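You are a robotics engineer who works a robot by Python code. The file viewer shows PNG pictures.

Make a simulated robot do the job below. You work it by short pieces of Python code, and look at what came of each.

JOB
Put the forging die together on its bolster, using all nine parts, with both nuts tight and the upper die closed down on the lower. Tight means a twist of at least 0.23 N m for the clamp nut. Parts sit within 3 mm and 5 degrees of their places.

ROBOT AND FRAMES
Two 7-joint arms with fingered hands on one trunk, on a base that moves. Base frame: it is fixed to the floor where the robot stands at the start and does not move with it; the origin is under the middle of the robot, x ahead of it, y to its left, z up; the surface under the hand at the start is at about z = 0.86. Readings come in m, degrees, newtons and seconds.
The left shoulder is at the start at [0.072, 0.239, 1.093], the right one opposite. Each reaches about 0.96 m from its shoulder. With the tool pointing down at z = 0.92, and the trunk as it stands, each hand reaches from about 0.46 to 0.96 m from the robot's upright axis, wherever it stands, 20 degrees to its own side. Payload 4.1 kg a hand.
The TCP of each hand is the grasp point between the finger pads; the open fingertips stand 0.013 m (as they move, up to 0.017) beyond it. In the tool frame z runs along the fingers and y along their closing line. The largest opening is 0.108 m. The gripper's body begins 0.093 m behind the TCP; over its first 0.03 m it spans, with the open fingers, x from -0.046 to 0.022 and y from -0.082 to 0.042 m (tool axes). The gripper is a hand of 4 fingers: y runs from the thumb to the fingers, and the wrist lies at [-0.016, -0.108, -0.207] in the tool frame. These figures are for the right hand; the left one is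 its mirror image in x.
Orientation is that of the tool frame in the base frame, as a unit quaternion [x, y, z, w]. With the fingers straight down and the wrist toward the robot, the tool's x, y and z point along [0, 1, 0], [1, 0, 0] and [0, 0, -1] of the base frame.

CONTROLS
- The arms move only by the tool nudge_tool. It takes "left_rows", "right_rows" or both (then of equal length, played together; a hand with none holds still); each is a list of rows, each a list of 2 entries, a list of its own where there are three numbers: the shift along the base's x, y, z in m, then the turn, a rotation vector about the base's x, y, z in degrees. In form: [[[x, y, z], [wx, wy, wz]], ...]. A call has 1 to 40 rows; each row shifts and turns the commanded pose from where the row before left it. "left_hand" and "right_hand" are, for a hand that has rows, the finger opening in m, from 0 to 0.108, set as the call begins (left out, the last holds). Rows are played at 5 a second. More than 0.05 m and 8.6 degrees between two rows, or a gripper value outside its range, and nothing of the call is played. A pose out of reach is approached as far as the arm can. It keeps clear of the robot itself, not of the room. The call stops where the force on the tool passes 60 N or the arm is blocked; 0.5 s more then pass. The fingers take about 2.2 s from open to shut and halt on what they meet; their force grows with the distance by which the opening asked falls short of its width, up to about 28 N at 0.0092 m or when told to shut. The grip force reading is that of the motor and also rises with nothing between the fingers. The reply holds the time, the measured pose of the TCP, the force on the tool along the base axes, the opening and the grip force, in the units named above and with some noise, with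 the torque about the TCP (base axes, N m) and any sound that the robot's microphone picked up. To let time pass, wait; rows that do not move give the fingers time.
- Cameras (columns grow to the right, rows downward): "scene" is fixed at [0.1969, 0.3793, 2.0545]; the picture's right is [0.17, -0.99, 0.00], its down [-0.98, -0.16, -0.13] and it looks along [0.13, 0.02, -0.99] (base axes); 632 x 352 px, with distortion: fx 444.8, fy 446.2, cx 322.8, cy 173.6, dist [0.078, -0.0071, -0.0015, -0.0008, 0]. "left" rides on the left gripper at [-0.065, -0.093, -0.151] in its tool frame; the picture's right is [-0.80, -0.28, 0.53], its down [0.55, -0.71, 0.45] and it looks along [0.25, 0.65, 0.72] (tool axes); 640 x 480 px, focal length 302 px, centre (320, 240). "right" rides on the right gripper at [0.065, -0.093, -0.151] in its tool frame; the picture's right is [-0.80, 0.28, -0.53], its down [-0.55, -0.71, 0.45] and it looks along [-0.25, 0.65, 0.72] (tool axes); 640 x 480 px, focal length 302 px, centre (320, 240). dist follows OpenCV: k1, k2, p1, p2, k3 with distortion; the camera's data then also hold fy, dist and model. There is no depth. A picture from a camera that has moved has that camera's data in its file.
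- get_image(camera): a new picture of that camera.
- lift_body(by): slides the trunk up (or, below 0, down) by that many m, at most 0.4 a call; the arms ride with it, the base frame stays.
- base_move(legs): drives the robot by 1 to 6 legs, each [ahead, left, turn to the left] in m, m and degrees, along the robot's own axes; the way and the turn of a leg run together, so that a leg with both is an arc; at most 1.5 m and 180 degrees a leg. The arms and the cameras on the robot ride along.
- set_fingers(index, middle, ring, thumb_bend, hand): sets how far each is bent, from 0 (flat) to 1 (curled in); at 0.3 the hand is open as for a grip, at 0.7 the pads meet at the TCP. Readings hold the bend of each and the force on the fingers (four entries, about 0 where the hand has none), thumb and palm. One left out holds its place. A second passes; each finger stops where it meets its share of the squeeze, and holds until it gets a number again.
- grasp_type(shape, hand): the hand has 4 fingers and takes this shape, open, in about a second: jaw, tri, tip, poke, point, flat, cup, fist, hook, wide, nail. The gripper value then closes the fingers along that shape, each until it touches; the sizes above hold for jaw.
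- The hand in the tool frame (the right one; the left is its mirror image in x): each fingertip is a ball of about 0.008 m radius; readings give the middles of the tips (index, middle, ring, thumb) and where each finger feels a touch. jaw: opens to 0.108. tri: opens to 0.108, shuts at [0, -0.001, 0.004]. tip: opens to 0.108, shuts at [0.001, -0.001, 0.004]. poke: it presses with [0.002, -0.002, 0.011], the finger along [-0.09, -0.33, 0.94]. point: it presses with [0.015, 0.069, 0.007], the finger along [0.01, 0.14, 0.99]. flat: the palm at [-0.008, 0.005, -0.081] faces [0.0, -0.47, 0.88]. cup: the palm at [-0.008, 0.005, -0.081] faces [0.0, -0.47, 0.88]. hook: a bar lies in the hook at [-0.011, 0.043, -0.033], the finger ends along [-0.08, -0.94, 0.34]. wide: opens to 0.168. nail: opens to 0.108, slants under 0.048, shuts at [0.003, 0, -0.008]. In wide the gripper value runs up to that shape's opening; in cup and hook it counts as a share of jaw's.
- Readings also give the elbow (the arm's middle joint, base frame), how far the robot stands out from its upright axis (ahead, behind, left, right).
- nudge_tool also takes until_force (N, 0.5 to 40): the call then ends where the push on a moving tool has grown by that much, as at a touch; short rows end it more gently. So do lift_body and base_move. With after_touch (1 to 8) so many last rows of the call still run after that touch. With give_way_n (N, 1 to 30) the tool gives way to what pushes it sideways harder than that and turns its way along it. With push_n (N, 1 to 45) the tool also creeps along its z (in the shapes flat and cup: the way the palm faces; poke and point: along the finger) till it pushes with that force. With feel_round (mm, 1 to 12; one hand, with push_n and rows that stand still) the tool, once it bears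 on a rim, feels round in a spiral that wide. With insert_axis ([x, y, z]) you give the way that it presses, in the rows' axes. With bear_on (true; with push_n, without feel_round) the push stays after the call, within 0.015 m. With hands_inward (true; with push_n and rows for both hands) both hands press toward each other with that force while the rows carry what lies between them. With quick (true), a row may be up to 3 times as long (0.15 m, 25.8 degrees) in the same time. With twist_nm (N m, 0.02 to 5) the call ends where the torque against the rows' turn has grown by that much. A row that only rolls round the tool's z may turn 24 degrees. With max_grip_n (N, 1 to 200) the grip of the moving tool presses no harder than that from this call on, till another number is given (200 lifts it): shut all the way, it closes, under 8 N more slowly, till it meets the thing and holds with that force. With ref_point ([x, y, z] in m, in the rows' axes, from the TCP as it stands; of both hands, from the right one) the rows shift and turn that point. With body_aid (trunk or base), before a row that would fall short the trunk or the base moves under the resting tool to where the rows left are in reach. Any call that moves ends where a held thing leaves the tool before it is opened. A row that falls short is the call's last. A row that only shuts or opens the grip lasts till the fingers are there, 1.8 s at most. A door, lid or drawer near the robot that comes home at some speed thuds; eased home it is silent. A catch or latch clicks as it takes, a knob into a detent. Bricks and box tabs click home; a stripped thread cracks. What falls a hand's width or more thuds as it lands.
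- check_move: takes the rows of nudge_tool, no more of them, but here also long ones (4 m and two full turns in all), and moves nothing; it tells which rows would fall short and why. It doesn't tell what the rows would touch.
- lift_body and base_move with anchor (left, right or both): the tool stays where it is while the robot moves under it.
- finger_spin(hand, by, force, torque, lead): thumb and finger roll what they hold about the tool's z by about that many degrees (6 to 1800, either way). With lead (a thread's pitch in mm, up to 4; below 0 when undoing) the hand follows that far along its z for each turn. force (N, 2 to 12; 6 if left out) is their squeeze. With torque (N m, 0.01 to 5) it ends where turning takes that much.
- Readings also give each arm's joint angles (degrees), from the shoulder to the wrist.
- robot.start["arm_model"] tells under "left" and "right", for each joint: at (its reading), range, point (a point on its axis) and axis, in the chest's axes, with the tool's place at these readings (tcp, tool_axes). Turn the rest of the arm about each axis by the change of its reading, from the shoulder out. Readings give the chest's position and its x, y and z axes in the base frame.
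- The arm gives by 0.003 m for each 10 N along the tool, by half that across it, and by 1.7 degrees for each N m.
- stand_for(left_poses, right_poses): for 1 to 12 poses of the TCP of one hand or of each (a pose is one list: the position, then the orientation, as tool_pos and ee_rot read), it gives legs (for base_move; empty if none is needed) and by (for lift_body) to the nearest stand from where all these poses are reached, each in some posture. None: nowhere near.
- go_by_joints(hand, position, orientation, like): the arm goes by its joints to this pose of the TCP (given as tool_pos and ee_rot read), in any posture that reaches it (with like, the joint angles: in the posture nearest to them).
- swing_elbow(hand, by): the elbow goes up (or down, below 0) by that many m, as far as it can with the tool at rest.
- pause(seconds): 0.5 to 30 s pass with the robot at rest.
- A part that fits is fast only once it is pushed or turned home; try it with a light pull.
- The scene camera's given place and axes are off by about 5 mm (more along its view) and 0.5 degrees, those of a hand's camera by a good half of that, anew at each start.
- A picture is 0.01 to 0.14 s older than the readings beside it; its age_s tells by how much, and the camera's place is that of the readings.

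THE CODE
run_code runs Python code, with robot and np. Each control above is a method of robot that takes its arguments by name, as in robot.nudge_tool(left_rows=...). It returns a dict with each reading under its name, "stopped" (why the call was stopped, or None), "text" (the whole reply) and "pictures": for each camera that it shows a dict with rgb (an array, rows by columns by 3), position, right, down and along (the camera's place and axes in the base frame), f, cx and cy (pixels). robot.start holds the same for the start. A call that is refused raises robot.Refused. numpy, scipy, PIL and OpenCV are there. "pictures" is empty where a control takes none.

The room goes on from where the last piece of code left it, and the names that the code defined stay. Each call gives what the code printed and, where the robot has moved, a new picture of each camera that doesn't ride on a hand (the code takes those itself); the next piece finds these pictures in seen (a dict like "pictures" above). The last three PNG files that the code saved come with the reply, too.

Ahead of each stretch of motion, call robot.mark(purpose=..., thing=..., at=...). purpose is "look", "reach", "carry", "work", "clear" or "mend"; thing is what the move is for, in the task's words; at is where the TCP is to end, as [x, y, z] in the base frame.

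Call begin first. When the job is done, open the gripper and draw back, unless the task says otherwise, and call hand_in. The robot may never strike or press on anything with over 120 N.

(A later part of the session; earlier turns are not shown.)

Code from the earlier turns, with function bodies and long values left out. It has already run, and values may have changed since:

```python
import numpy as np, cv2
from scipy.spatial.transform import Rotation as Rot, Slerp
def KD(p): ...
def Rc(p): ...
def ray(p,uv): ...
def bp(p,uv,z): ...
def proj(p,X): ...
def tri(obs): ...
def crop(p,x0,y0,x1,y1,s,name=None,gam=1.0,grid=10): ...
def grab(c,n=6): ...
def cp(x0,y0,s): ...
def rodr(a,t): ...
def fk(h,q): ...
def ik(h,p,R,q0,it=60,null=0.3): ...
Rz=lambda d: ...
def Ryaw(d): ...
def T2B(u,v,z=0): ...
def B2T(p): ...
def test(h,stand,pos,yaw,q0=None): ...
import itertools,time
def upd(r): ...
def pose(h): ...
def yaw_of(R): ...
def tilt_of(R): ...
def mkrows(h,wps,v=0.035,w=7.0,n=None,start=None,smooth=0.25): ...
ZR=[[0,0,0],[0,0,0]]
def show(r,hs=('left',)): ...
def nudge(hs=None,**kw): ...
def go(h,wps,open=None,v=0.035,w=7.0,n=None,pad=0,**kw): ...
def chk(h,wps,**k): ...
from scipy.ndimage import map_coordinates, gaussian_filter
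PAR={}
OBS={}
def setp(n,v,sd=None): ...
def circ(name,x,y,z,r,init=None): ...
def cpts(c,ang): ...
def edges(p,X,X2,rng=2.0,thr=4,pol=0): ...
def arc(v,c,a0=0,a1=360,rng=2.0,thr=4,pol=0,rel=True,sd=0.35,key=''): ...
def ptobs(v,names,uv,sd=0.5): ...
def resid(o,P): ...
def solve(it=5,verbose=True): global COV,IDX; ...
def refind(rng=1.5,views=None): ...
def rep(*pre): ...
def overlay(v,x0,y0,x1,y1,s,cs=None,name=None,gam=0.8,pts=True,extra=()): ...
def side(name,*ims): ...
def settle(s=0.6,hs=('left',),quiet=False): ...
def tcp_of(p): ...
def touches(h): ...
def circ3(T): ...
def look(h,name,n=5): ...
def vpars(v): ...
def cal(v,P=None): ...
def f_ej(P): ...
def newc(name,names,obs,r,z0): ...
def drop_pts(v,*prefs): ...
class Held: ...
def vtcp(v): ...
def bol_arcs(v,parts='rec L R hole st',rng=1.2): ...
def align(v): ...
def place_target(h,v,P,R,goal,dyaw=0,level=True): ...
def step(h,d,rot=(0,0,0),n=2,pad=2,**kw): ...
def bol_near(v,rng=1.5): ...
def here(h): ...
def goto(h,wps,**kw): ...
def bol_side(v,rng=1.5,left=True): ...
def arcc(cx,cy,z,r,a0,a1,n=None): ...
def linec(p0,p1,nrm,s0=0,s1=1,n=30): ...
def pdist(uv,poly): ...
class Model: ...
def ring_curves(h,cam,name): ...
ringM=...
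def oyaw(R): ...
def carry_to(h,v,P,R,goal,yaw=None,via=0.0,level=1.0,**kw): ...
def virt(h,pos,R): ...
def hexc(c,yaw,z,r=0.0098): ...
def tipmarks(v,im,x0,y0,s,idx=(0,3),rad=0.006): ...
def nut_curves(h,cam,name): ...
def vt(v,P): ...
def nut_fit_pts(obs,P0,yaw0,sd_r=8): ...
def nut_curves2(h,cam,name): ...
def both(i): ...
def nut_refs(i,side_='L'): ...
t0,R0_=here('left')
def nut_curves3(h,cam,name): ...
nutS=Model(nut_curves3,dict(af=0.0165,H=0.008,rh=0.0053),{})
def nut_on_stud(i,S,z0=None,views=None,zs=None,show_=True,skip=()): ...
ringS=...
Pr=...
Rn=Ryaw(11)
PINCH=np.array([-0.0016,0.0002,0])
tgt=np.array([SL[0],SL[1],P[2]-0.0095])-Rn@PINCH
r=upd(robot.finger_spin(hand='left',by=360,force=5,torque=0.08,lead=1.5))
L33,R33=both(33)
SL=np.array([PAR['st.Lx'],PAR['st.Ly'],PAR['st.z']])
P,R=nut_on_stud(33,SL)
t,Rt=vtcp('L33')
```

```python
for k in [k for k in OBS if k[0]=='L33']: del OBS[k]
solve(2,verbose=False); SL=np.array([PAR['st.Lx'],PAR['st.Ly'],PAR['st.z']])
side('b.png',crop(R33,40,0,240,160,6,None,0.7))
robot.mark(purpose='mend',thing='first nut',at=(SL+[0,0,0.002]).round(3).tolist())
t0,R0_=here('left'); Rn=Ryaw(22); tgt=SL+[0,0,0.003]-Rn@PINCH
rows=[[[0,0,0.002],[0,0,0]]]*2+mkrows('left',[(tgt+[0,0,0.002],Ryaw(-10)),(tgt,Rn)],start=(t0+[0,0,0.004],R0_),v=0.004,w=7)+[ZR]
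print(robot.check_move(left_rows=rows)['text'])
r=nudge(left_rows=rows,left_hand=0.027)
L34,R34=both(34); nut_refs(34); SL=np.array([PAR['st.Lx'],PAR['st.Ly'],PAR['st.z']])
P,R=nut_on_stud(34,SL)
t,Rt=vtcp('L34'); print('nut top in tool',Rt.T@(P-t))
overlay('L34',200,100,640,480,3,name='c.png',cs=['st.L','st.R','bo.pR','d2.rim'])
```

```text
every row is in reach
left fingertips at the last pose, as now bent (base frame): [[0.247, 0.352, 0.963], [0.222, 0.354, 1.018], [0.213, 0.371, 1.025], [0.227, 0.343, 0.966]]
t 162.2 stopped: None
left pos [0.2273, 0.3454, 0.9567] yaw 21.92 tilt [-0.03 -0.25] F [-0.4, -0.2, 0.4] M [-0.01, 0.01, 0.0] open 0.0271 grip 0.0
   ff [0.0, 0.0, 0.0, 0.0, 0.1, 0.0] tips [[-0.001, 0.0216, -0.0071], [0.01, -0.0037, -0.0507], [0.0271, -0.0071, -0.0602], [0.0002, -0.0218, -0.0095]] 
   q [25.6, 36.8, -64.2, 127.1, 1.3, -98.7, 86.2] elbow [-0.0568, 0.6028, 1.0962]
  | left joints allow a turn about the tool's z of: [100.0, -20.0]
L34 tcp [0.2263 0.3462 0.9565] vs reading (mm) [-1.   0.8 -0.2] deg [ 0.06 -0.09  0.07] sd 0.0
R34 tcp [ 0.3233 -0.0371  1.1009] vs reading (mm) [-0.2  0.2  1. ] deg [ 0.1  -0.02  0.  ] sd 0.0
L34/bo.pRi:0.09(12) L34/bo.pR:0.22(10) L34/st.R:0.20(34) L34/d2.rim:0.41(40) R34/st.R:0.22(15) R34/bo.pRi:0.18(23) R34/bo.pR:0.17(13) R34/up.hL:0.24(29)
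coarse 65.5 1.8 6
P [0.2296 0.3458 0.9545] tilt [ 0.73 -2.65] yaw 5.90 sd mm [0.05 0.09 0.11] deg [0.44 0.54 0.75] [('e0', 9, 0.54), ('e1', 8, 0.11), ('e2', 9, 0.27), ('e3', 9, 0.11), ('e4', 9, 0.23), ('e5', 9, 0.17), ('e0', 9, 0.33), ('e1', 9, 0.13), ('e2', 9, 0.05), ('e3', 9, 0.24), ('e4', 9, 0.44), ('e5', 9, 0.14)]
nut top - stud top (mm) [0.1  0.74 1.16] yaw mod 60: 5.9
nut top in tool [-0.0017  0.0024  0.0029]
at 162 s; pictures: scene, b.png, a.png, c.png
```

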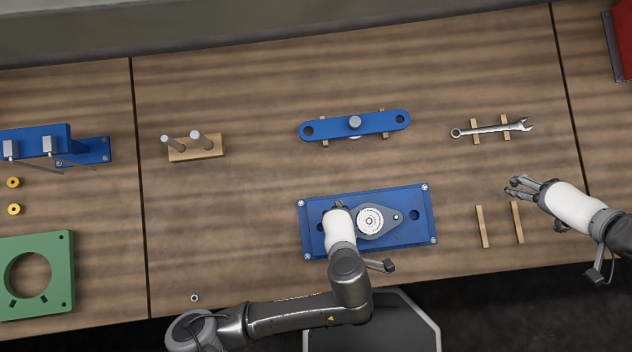

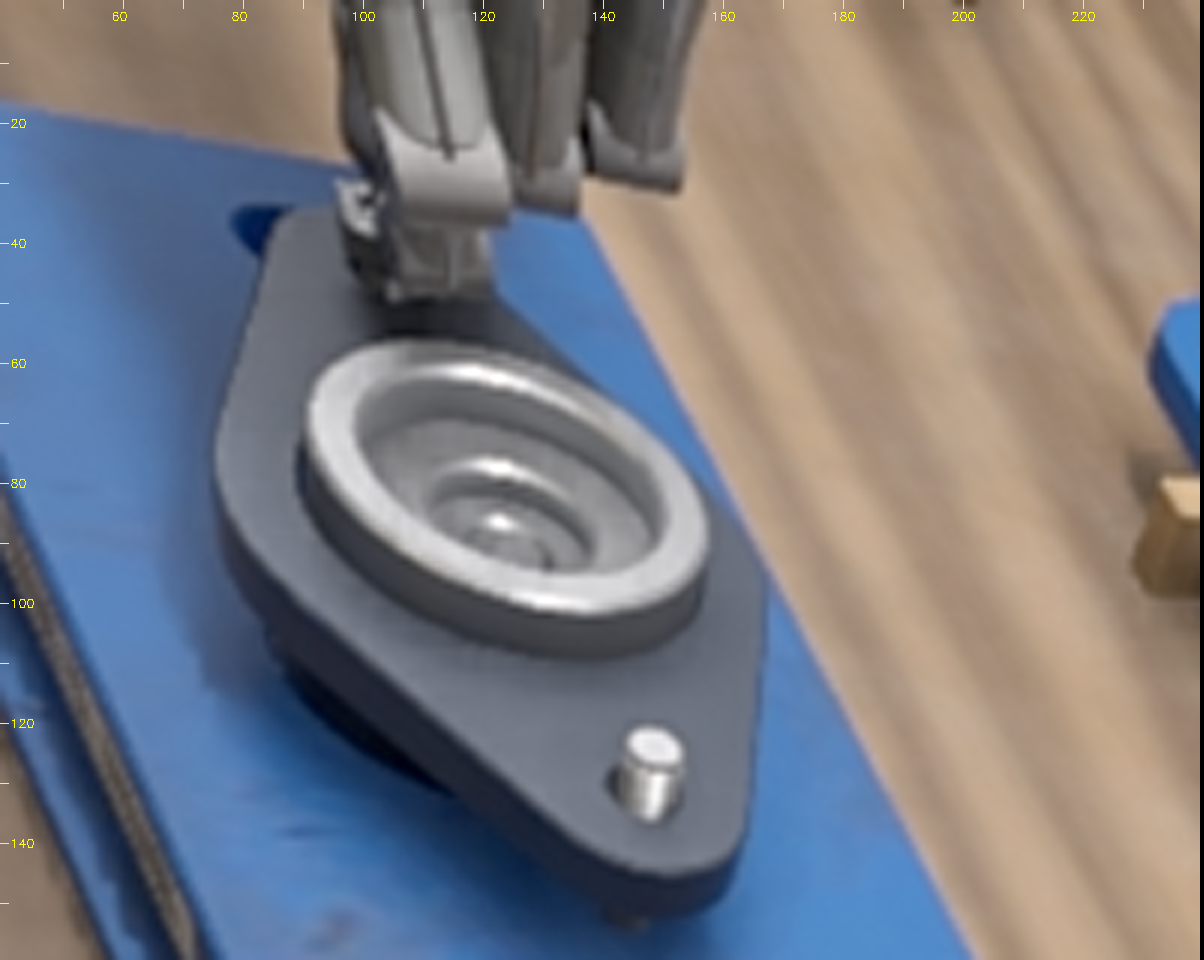

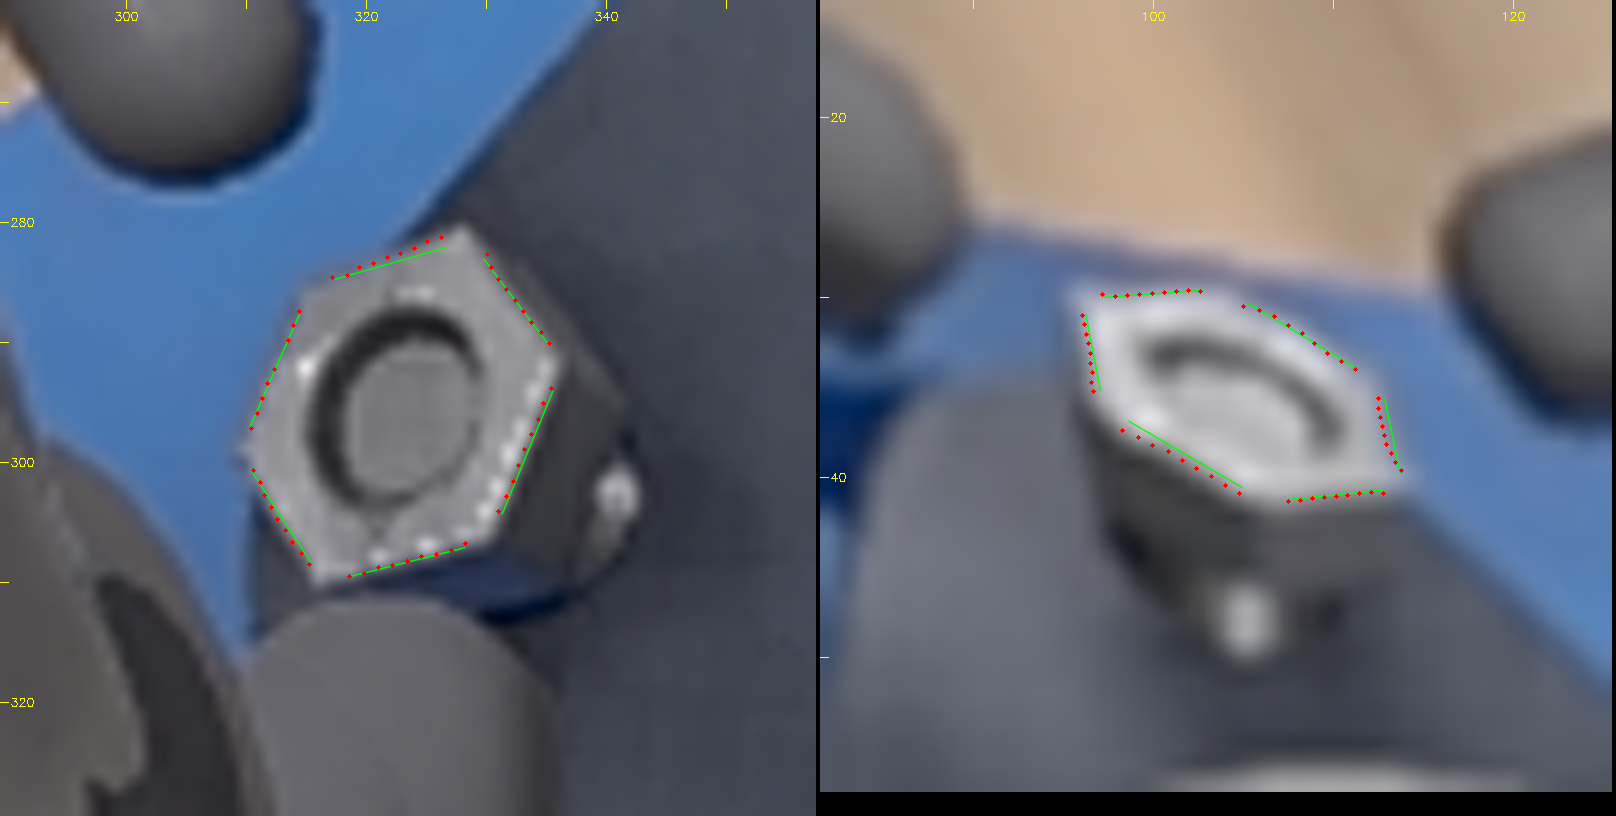

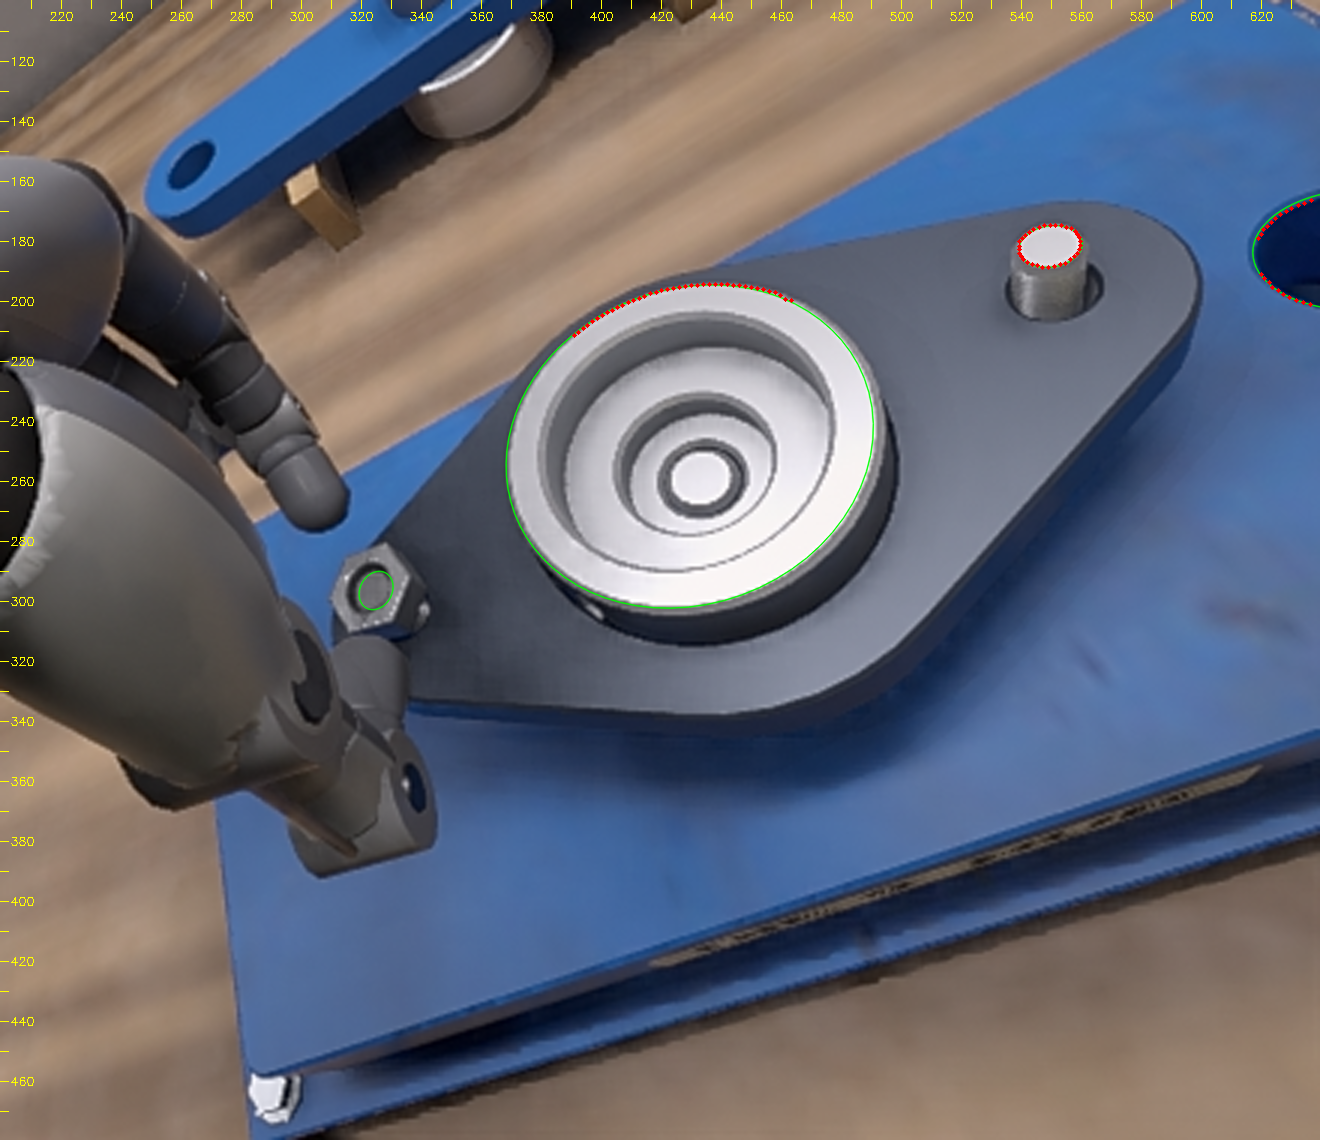

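```python
del OBS[('L34','d2.rim','')]
def nut_refs(i,side_='L'):
    l=f'L{i}';q=f'R{i}'
    bol_arcs(l,'R',2); arc(l,'up.hR',0,360,2)
    if side_=='L': arc(l,'st.R',0,360,2,pol=-1); arc(q,'st.R',0,360,1.5,pol=-1)
    bol_arcs(q,'R'); arc(q,'up.hL',0,360,1.5)
    solve(2,verbose=False); refind(1.2,[l,q]); solve(1,verbose=8)
t0=time.time(); nut_refs(34); print(time.time()-t0); SL=np.array([PAR['st.Lx'],PAR['st.Ly'],PAR['st.z']])
P,R=nut_on_stud(34,SL,show_=False)
print(robot.check_move(left_rows=[[[0,0,0],[0,0,-12]]]*12)['text'])
```

```text
L34/bo.pRi:0.08(12) L34/bo.pR:0.19(10) L34/st.R:0.20(34) R34/st.R:0.20(15) R34/bo.pRi:0.18(23) R34/bo.pR:0.17(13) R34/up.hL:0.27(29) L34/up.hR:0.33(40)
9.194973468780518
coarse 65.2 1.4 9
P [0.2293 0.3449 0.955 ] tilt [ 0.79 -2.29] yaw 6.20 sd mm [0.05 0.09 0.11] deg [0.43 0.52 0.73] [('e0', 9, 0.4), ('e1', 8, 0.26), ('e2', 9, 0.2), ('e3', 9, 0.08), ('e4', 9, 0.17), ('e5', 9, 0.12), ('e0', 9, 0.24), ('e1', 9, 0.18), ('e2', 9, 0.12), ('e3', 9, 0.09), ('e4', 9, 0.3), ('e5', 9, 0.1)]
nut top - stud top (mm) [-0.12 -0.13  1.65] yaw mod 60: 6.2
every row is in reach
left fingertips at the last pose, as now bent (base frame): [[0.216, 0.329, 0.963], [0.239, 0.345, 1.007], [0.255, 0.338, 1.016], [0.24, 0.365, 0.965]]
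at 162 s; pictures: scene
```

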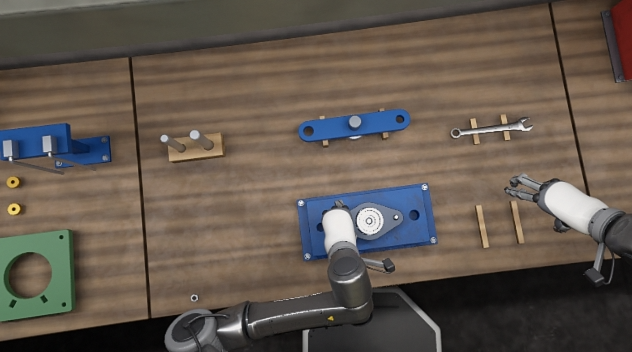

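```python
robot.mark(purpose='work',thing='first nut',at=(SL+[0,0,0.0]).round(3).tolist())
r=upd(robot.grasp_type(shape='tip',hand='left')); 
PT=np.array([-0.0008,-0.0003,0]); Y0=6.0
Rn=Ryaw(Y0); tgt=np.array([SL[0],SL[1],P[2]+0.0006])-Rn@PT
r=goto('left',[(tgt,Rn)],open=0.026,v=0.002,w=4,pad=6)
def perr(S,z,PT_=None):
    t,R=here('left'); return t+R@(PT if PT_ is None else PT_)-np.array([S[0],S[1],z])
def turn_rows(ang,shift,n,PT_=None):
    """turn about the vertical through the pinch, eased"""
    t,R=pose('left'); c=R@(PT if PT_ is None else PT_); tt=np.linspace(0,1,n+1); a=0.2
    f=np.where(tt<a,tt**2/(2*a),np.where(tt>1-a,1-a-(1-tt)**2/(2*a),tt-a/2))/(1-a)
    pos=np.array([c-Rz(ang*s)@c+np.array(shift)*s for s in f])
    return [[(pos[i+1]-pos[i]).tolist(),[0,0,float(ang*(f[i+1]-f[i]))]] for i in range(n)]
print(perr(SL,tgt[2])*1e3)
L35=look('left','L35'); im=overlay('L35',270,240,380,360,8,['st.L'],gam=0.7); side('a.png',tipmarks('L35',im,270,240,8,rad=0.007))
try: print(robot.check_move(left_rows=turn_rows(-120,[0,0,-0.0005],10))['text'])
except Exception as e: print(e)
```

```text
t 165.4 stopped: None
left pos [0.2327, 0.3468, 0.9546] yaw 6.24 tilt [-0.41  0.06] F [0.0, 0.6, 0.0] M [0.01, -0.02, -0.01] open 0.0268 grip 0.0
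   ff [0.0, 0.0, 0.0, 0.0, 0.0, 0.0] tips [[-0.0008, 0.0202, 0.004], [0.009, -0.0042, -0.0513], [0.0271, -0.0078, -0.059], [0.0011, -0.0207, 0.003]] 
   q [27.4, 43.1, -65.9, 128.3, 5.7, -85.7, 76.6] elbow [-0.0599, 0.6358, 1.1249]
  | left joints allow a turn about the tool's z of: [310.0, -40.0]
   miss mm [ 1.7  1.3 -1.1]
[ 1.7345  1.3174 -1.0676]
L35 tcp [0.23   0.3475 0.9544] vs reading (mm) [-2.7  0.7 -0.2] deg [ 0.12 -0.14  0.12] sd 0.0
every row is in reach
left fingertips at the last pose, as now bent (base frame): [[0.223, 0.328, 0.951], [0.241, 0.346, 1.006], [0.259, 0.342, 1.014], [0.241, 0.364, 0.952]]
at 165 s; pictures: scene, a.png
```

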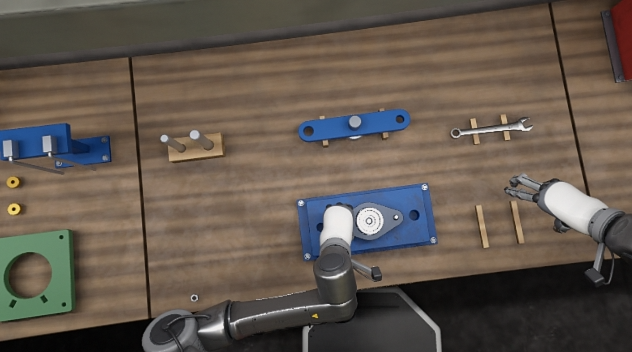

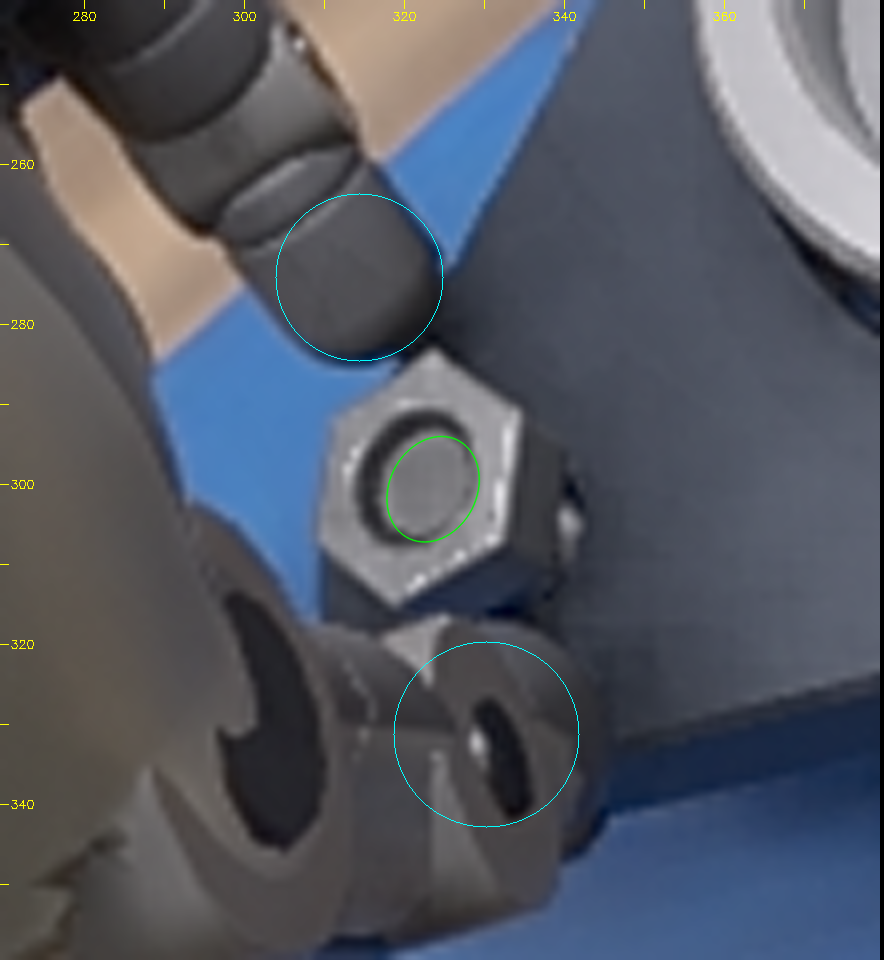

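```python
PT=np.array([-0.0002,0,0]); zc=tgt[2]
e=perr(SL,zc)
r=nudge(left_rows=[[(-e).tolist(),[0,0,0]]]+[ZR]*3+turn_rows(-120,[0,0,-0.0005],11),left_hand=0.0,max_grip_n=8)
zc-=0.0005; e2=perr(SL,zc); print('end err',e2*1e3)
L36=look('left','L36',3); im=overlay('L36',270,240,380,360,8,['st.L'],gam=0.7); side('b.png',tipmarks('L36',im,270,240,8,rad=0.007),crop(grab('right',3),60,0,180,90,7,None,0.7))
```

```text
t 168.9 stopped: None
left pos [0.2296, 0.3458, 0.9552] yaw -113.90 tilt [ 0.22 -0.05] F [0.4, 2.5, 1.5] M [-0.01, -0.01, 0.04] open 0.0156 grip 7.9
   ff [5.0, 0.0, 0.1, 0.1, 7.3, 0.0] tips [[-0.0009, 0.0136, 0.0035], [0.0087, -0.0027, -0.063], [0.0272, -0.0043, -0.0709], [-0.0001, -0.0141, 0.0027]] 
   q [68.7, 52.9, -89.9, 108.2, 113.1, -49.0, -72.7] elbow [0.078, 0.6517, 1.3348]
  | left_touch: [[-0.0008, 0.009, 0.0035], -, -, [-0.0004, -0.0079, 0.0029]]
  | left joints allow a turn about the tool's z of: [190.0, -30.0]
end err [0.6454 0.3383 0.0169]
L36 tcp [0.2308 0.3447 0.955 ] vs reading (mm) [ 1.2 -1.1 -0.2] deg [-0.13  0.08 -0.1 ] sd 0.0
at 169 s; pictures: scene, b.png
```

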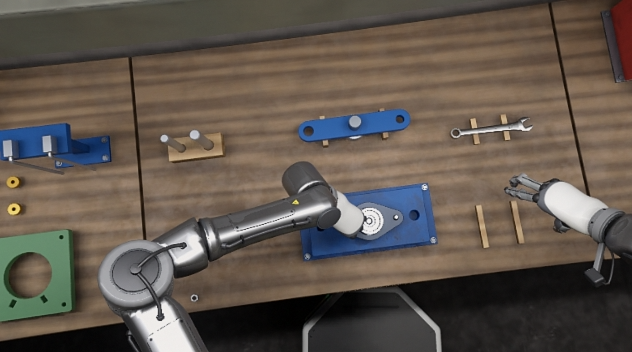

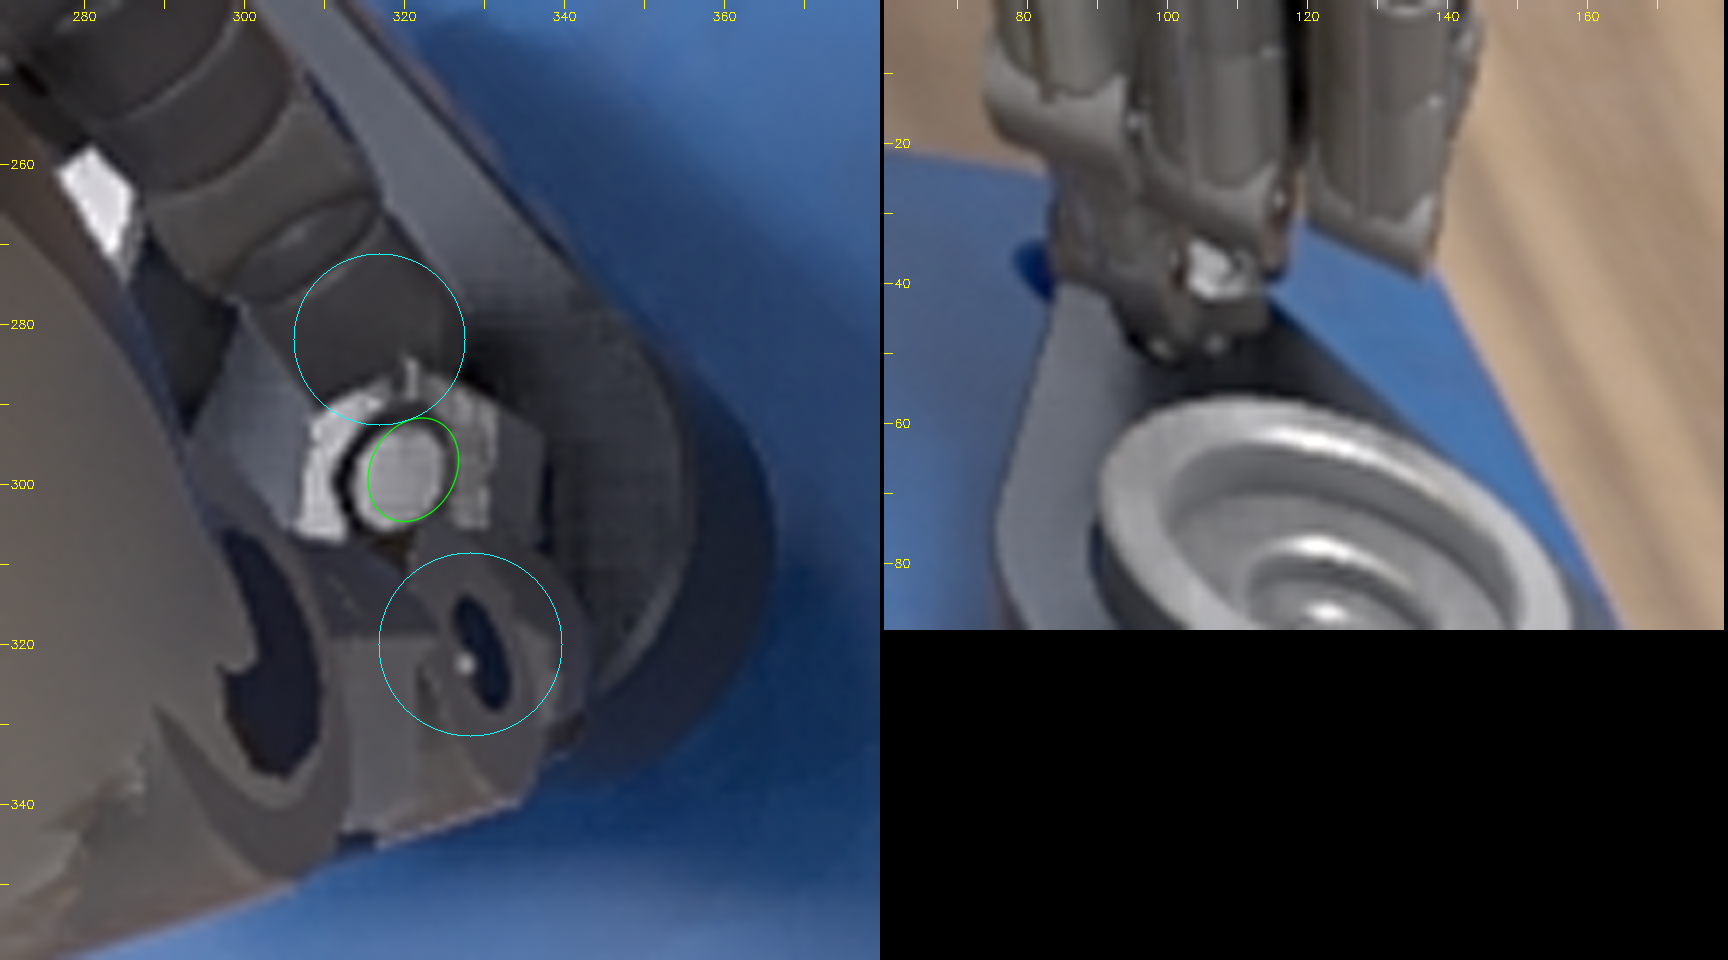

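```python
def brief(r,tag=''):
    R=Rot.from_quat(r['left_ee_rot']).as_matrix()
    print(tag,'t',r['t'],'yaw %.1f'%yaw_of(R),'F',r['left_wrist_force'],'Mz',r['left_moment'][2],'open',r['left_opening'],'ff',r['left_finger forces'][0],r['left_finger forces'][4],[x.round(4).tolist() for x in touches('left')],r['stopped'] or '')
def level_rot():
    R=pose('left')[1]; return np.degrees(Rot.from_matrix(align(-R[:,2])).as_rotvec())
def back(S,z,yaw,opening=0.026,bias=np.zeros(3),PT_=None,n=None):
    ang=(yaw-yaw_of(pose('left')[1]))%360; e=perr(S,z,PT_)
    rows=turn_rows(ang,-e-bias,n or max(3,int(round(ang/13))),PT_)
    r=upd(robot.nudge_tool(left_rows=[ZR]*2+rows+[ZR],left_hand=opening)); e=perr(S,z,PT_); print('  back err',(e*1e3).round(1),'F',r['left_wrist_force'],r['stopped'] or ''); return e
def stroke(S,z,ang=-120,grip=8,bias=np.zeros(3),PT_=None,n=None,**kw):
    e=perr(S,z,PT_); dz=0.0015*ang/360
    rows=[[(-0.8*e).tolist(),[0,0,0]]]+[ZR]*2+turn_rows(ang,np.array([0,0,dz])-bias,n or max(3,int(round(-ang/11))),PT_)
    r=upd(robot.nudge_tool(left_rows=rows,left_hand=0.0,max_grip_n=grip,**kw)); e=perr(S,z+dz,PT_); brief(r,'stroke err %s'%(e*1e3).round(1)); return r,e
b1=np.zeros(3);b2=np.zeros(3)
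for k in range(3):
    e=back(SL,zc,Y0,bias=b1); b1+=0.7*e
    r,e=stroke(SL,zc,bias=b2); b2+=0.5*e; zc-=0.0005
    assert r['stopped'] is None and 0.012<r['left_opening']<0.021 and np.linalg.norm(r['left_wrist_force'])<9
e=back(SL,zc,Y0,bias=b1); b1+=0.7*e
L37,R37=both(37); nut_refs(37); SL=np.array([PAR['st.Lx'],PAR['st.Ly'],PAR['st.z']])
P,R=nut_on_stud(37,SL)
```

```text
back err [-1.1  0.1  0.4] F [0.1, -0.3, 0.4] 
stroke err [ 0.6 -1.1  0.7] t 176.6 yaw -113.9 F [1.9, 0.1, 3.9] Mz 0.05 open 0.0143 ff 10.6 8.3 [[-0.0021, 0.0104, 0.0077], [-0.0003, -0.0098, 0.0033]] 
  back err [-0.9 -0.1  0.3] F [0.5, -1.5, 3.5] 
stroke err [ 1.9 -1.   1.8] t 184.6 yaw -114.1 F [0.3, -2.8, 6.1] Mz 0.05 open 0.0103 ff 16.0 7.1 [[-0.0027, 0.011, 0.0084], [0.0003, -0.0096, 0.0034]] 
Traceback (most recent call last):
  File "code75", line 19, in <module>
    assert r['stopped'] is None and 0.012<r['left_opening']<0.021 and np.linalg.norm(r['left_wrist_force'])<9
           ^^^^^^^^^^^^^^^^^^^^^^^^^^^^^^^^^^^^^^^^^^^^^^^^^^^^^^^^^^^^^^^^^^^^^^^^^^^^^^^^^^^^^^^^^^^^^^^^^^
AssertionError
at 185 s; pictures: scene
```

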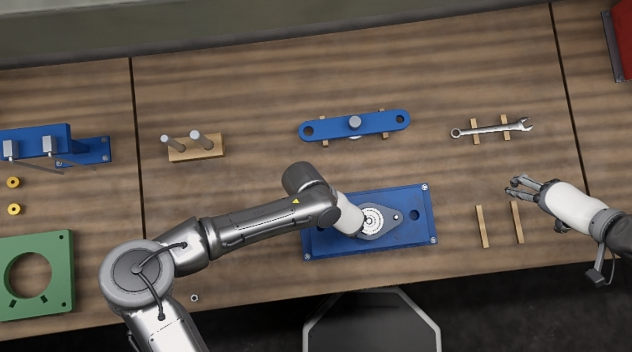

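```python
r=upd(robot.nudge_tool(left_rows=[[[0,0,0.003],[0,0,0]]],left_hand=0.026))
e=back(SL,0.958,Y0+8)
L37,R37=both(37); nut_refs(37); SL=np.array([PAR['st.Lx'],PAR['st.Ly'],PAR['st.z']])
P,R=nut_on_stud(37,SL)
overlay('L37',200,100,640,480,3,name='c.png',cs=['st.L','st.R','bo.pR','d2.rim'])
```

```text
back err [-0.4  1.1  0.5] F [-0.5, -0.1, 0.5] 
L37 tcp [0.2279 0.3463 0.958 ] vs reading (mm) [-2.1 -0.  -1. ] deg [0.12 0.02 0.01] sd 0.0
R37 tcp [ 0.3238 -0.0371  1.1009] vs reading (mm) [ 1.2 -0.1  0.7] deg [ 0.11  0.08 -0.01] sd 0.0
L37/bo.pRi:0.13(30) L37/bo.pR:0.20(22) L37/up.hR:0.30(39) L37/st.R:0.14(33) R37/st.R:0.16(15) R37/bo.pRi:0.16(23) R37/bo.pR:0.17(13) R37/up.hL:0.25(29)
coarse 68.5 0.2 6
P [0.2292 0.345  0.9536] tilt [ 0.12 -2.4 ] yaw 9.57 sd mm [0.05 0.08 0.1 ] deg [0.46 0.51 0.75] [('e0', 9, 0.48), ('e1', 9, 0.31), ('e2', 9, 0.34), ('e3', 9, 0.05), ('e4', 9, 0.21), ('e5', 9, 0.26), ('e0', 9, 0.07), ('e1', 9, 0.17), ('e2', 9, 0.17), ('e3', 9, 0.08), ('e4', 9, 0.34), ('e5', 9, 0.1)]
nut top - stud top (mm) [-0.15  0.    0.3 ] yaw mod 60: 9.6
at 189 s; pictures: scene, a.png, c.png
```

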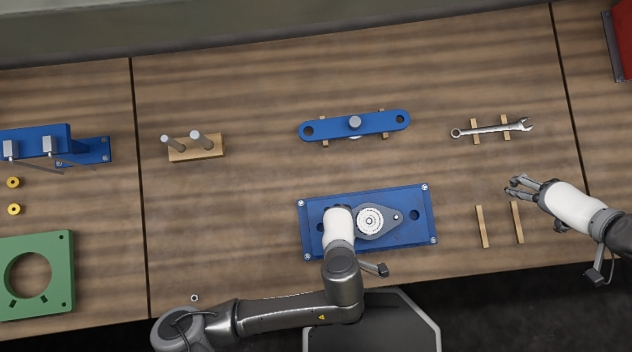

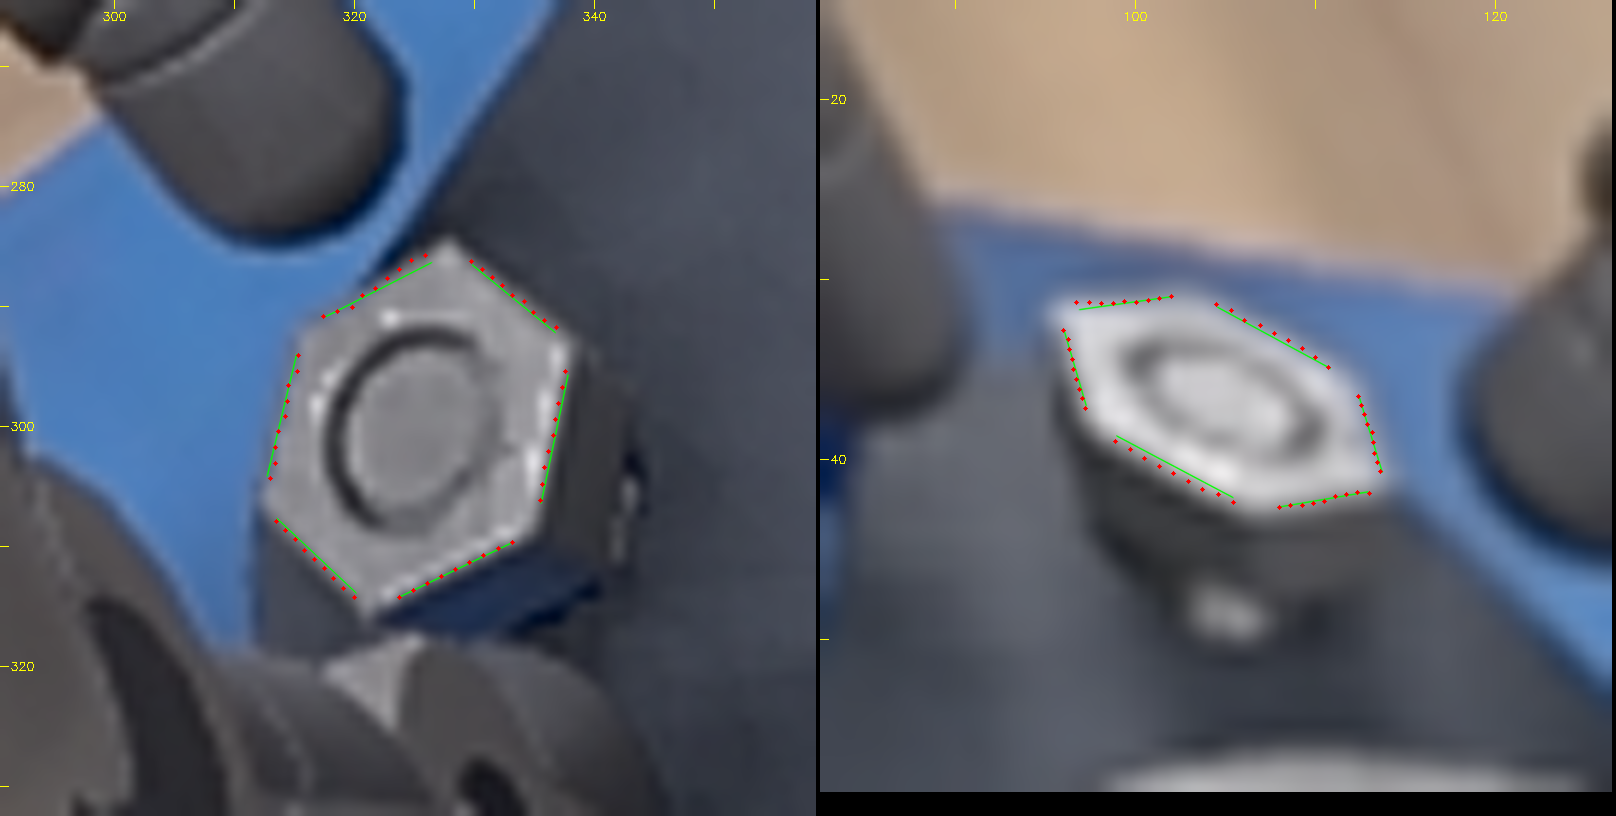

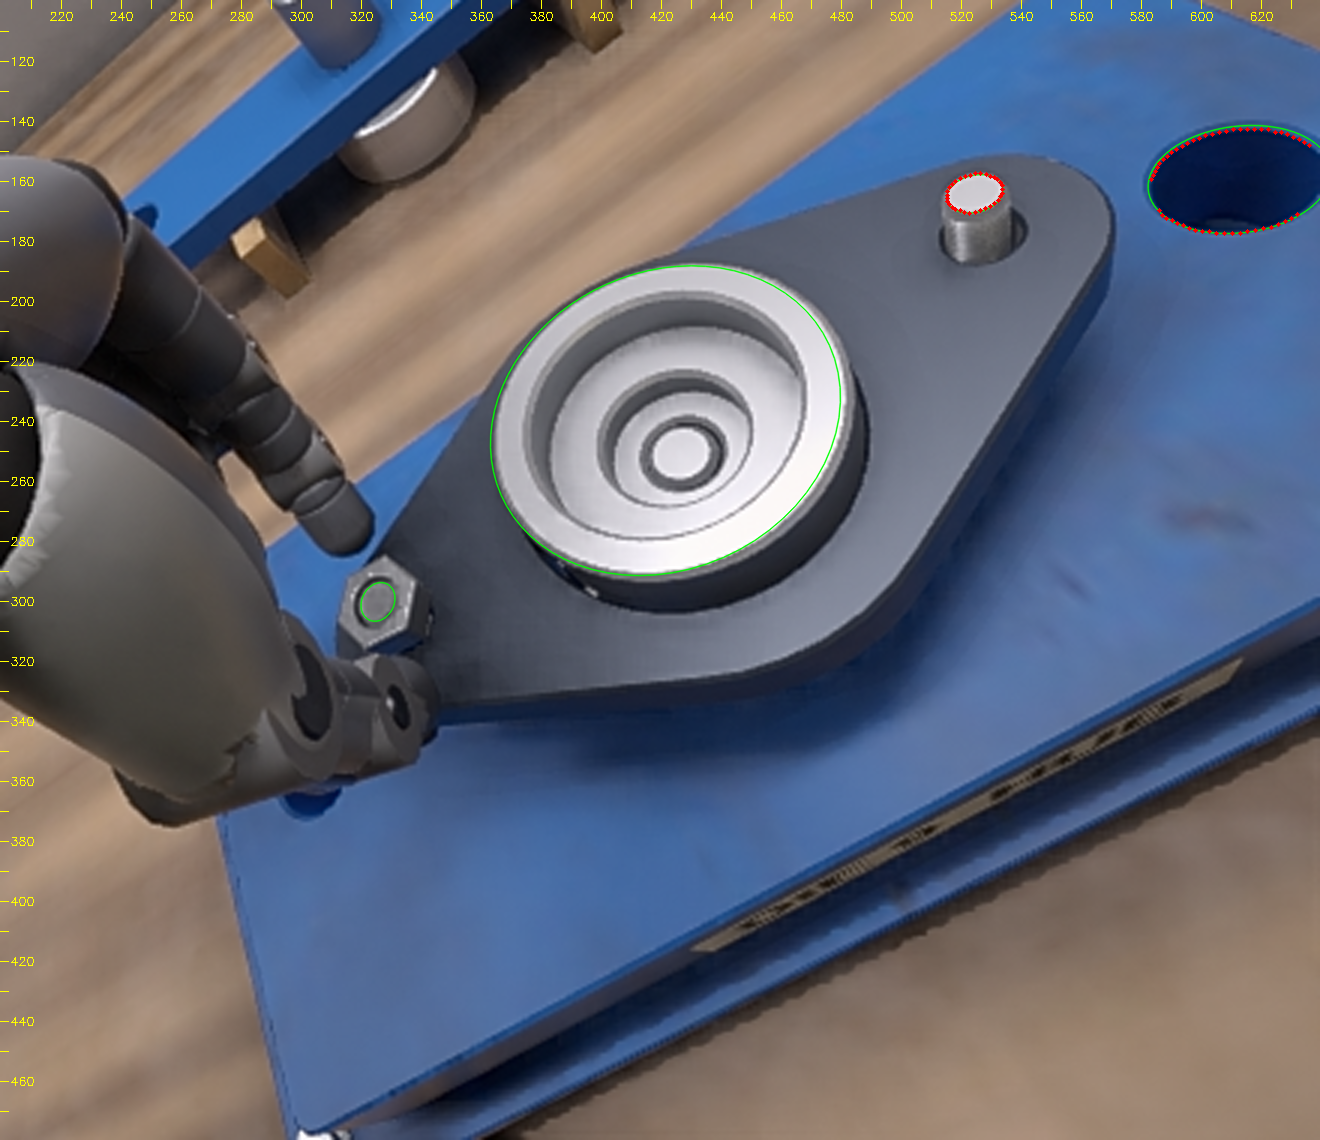

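```python
r=upd(robot.grasp_type(shape='nail',hand='left'))
PN=np.array([-0.0014,0.0002,0]); PT=PN; ZRING=0.9411; ntop=P[2]; YA=30.0
zc=max(ntop-0.0093,ZRING+0.0015); Rn=Ryaw(YA)
r=upd(robot.nudge_tool(left_rows=[ZR]*5+mkrows('left',[(np.array([SL[0],SL[1],zc])-Rn@PN,Rn)],start=here('left'),v=0.004,w=5)+[ZR],left_hand=0.027)); brief(r); print(perr(SL,zc)*1e3)
def back(S,z,yaw,opening=0.027,bias=np.zeros(3),n=4,pre=1):
    ang=(yaw-yaw_of(pose('left')[1]))%360; e=perr(S,z)
    r=upd(robot.nudge_tool(left_rows=[ZR]*pre+turn_rows(ang,-e-bias,n),left_hand=opening)); e=perr(S,z); print('  back err',(e*1e3).round(1),'F',r['left_wrist_force'],'yaw %.1f'%yaw_of(pose('left')[1]),r['stopped'] or ''); return e
b1=np.zeros(3);b2=np.zeros(3)
def run_strokes(S,n,ya,ang=-60):
    global b1,b2,zc,ntop
    for k in range(n):
        r,e=stroke(S,zc,ang=ang,grip=8,bias=b2,n=5); b2=np.clip(b2+0.4*e*[1,1,0.5],-0.002,0.002); ntop+=0.0015*ang/360; zc=max(ntop-0.0093,ZRING+0.0012)
        ok=r['stopped'] is None and 0.010<r['left_opening']<0.021 and np.linalg.norm(r['left_wrist_force'])<9 and abs(r['left_moment'][2])<0.12
        e=back(S,zc,ya,bias=b1); b1=np.clip(b1+0.6*e*[1,1,0.5],-0.003,0.003)
        if not ok: print('halted'); break
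run_strokes(SL,3,YA)
L38,R38=both(38); nut_refs(38); SL=np.array([PAR['st.Lx'],PAR['st.Ly'],PAR['st.z']])
P,R=nut_on_stud(38,SL)
```

```text
t 193.4 yaw 29.9 F [-0.5, -0.5, -0.2] Mz -0.02 open 0.0278 ff 0.1 0.0 [] 
[ 0.2278 -0.5848 -1.3925]
stroke err [-0.6  1.3 -0.6] t 195.4 yaw -29.8 F [-2.0, 0.6, -0.1] Mz 0.0 open 0.0154 ff 5.2 7.3 [[-0.0026, 0.0102, -0.0091], [-0.0007, -0.0066, -0.0092]] 
  back err [ 0.1 -1.   0.5] F [0.3, -0.8, -0.9] yaw 29.7 
stroke err [ 0.3 -0.3  0.8] t 200.4 yaw -30.0 F [-1.4, -0.7, 0.0] Mz 0.04 open 0.0112 ff 7.0 7.7 [[-0.0035, 0.0084, -0.0074], [-0.0014, -0.0078, -0.0076]] 
  back err [ 0.2 -0.6 -0.5] F [-0.7, 0.5, -0.6] yaw 29.7 
stroke err [-0.5  1.9 -0.7] t 205.9 yaw -30.0 F [-2.6, 0.7, 0.2] Mz -0.01 open 0.0158 ff 4.2 7.2 [[-0.003, 0.0103, -0.0081], [-0.0013, -0.0071, -0.009]] 
  back err [ 0.7 -1.2  0.8] F [0.3, -0.2, 0.5] yaw 29.9 
L38 tcp [0.2292 0.3446 0.944 ] vs reading (mm) [-0.  -0.6 -0.8] deg [ 0.08 -0.11 -0.02] sd 0.0
R38 tcp [ 0.3238 -0.0371  1.101 ] vs reading (mm) [ 1.3 -0.1  0.7] deg [ 0.01  0.11 -0.01] sd 0.0
L38/up.hR:0.25(18) L38/st.R:0.46(21) R38/st.R:0.17(15) R38/bo.pRi:0.16(23) R38/bo.pR:0.11(13) R38/up.hL:0.27(29)
coarse 53.6 -1.0 33
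P [0.2294 0.3444 0.9531] tilt [ 0.58 -1.65] yaw 31.62 sd mm [0.05 0.11 0.13] deg [0.42 0.53 0.78] [('e0', 7, 0.28), ('e1', 9, 0.29), ('e2', 9, 0.28), ('e3', 9, 0.12), ('e4', 9, 0.17), ('e5', 9, 0.3), ('e0', 5, 0.14), ('e1', 9, 0.29), ('e2', 9, 0.3), ('e3', 9, 0.23), ('e4', 9, 0.26), ('e5', 9, 0.23)]
nut top - stud top (mm) [-0.06 -0.57 -0.19] yaw mod 60: 31.6
at 208 s; pictures: scene, a.png
```

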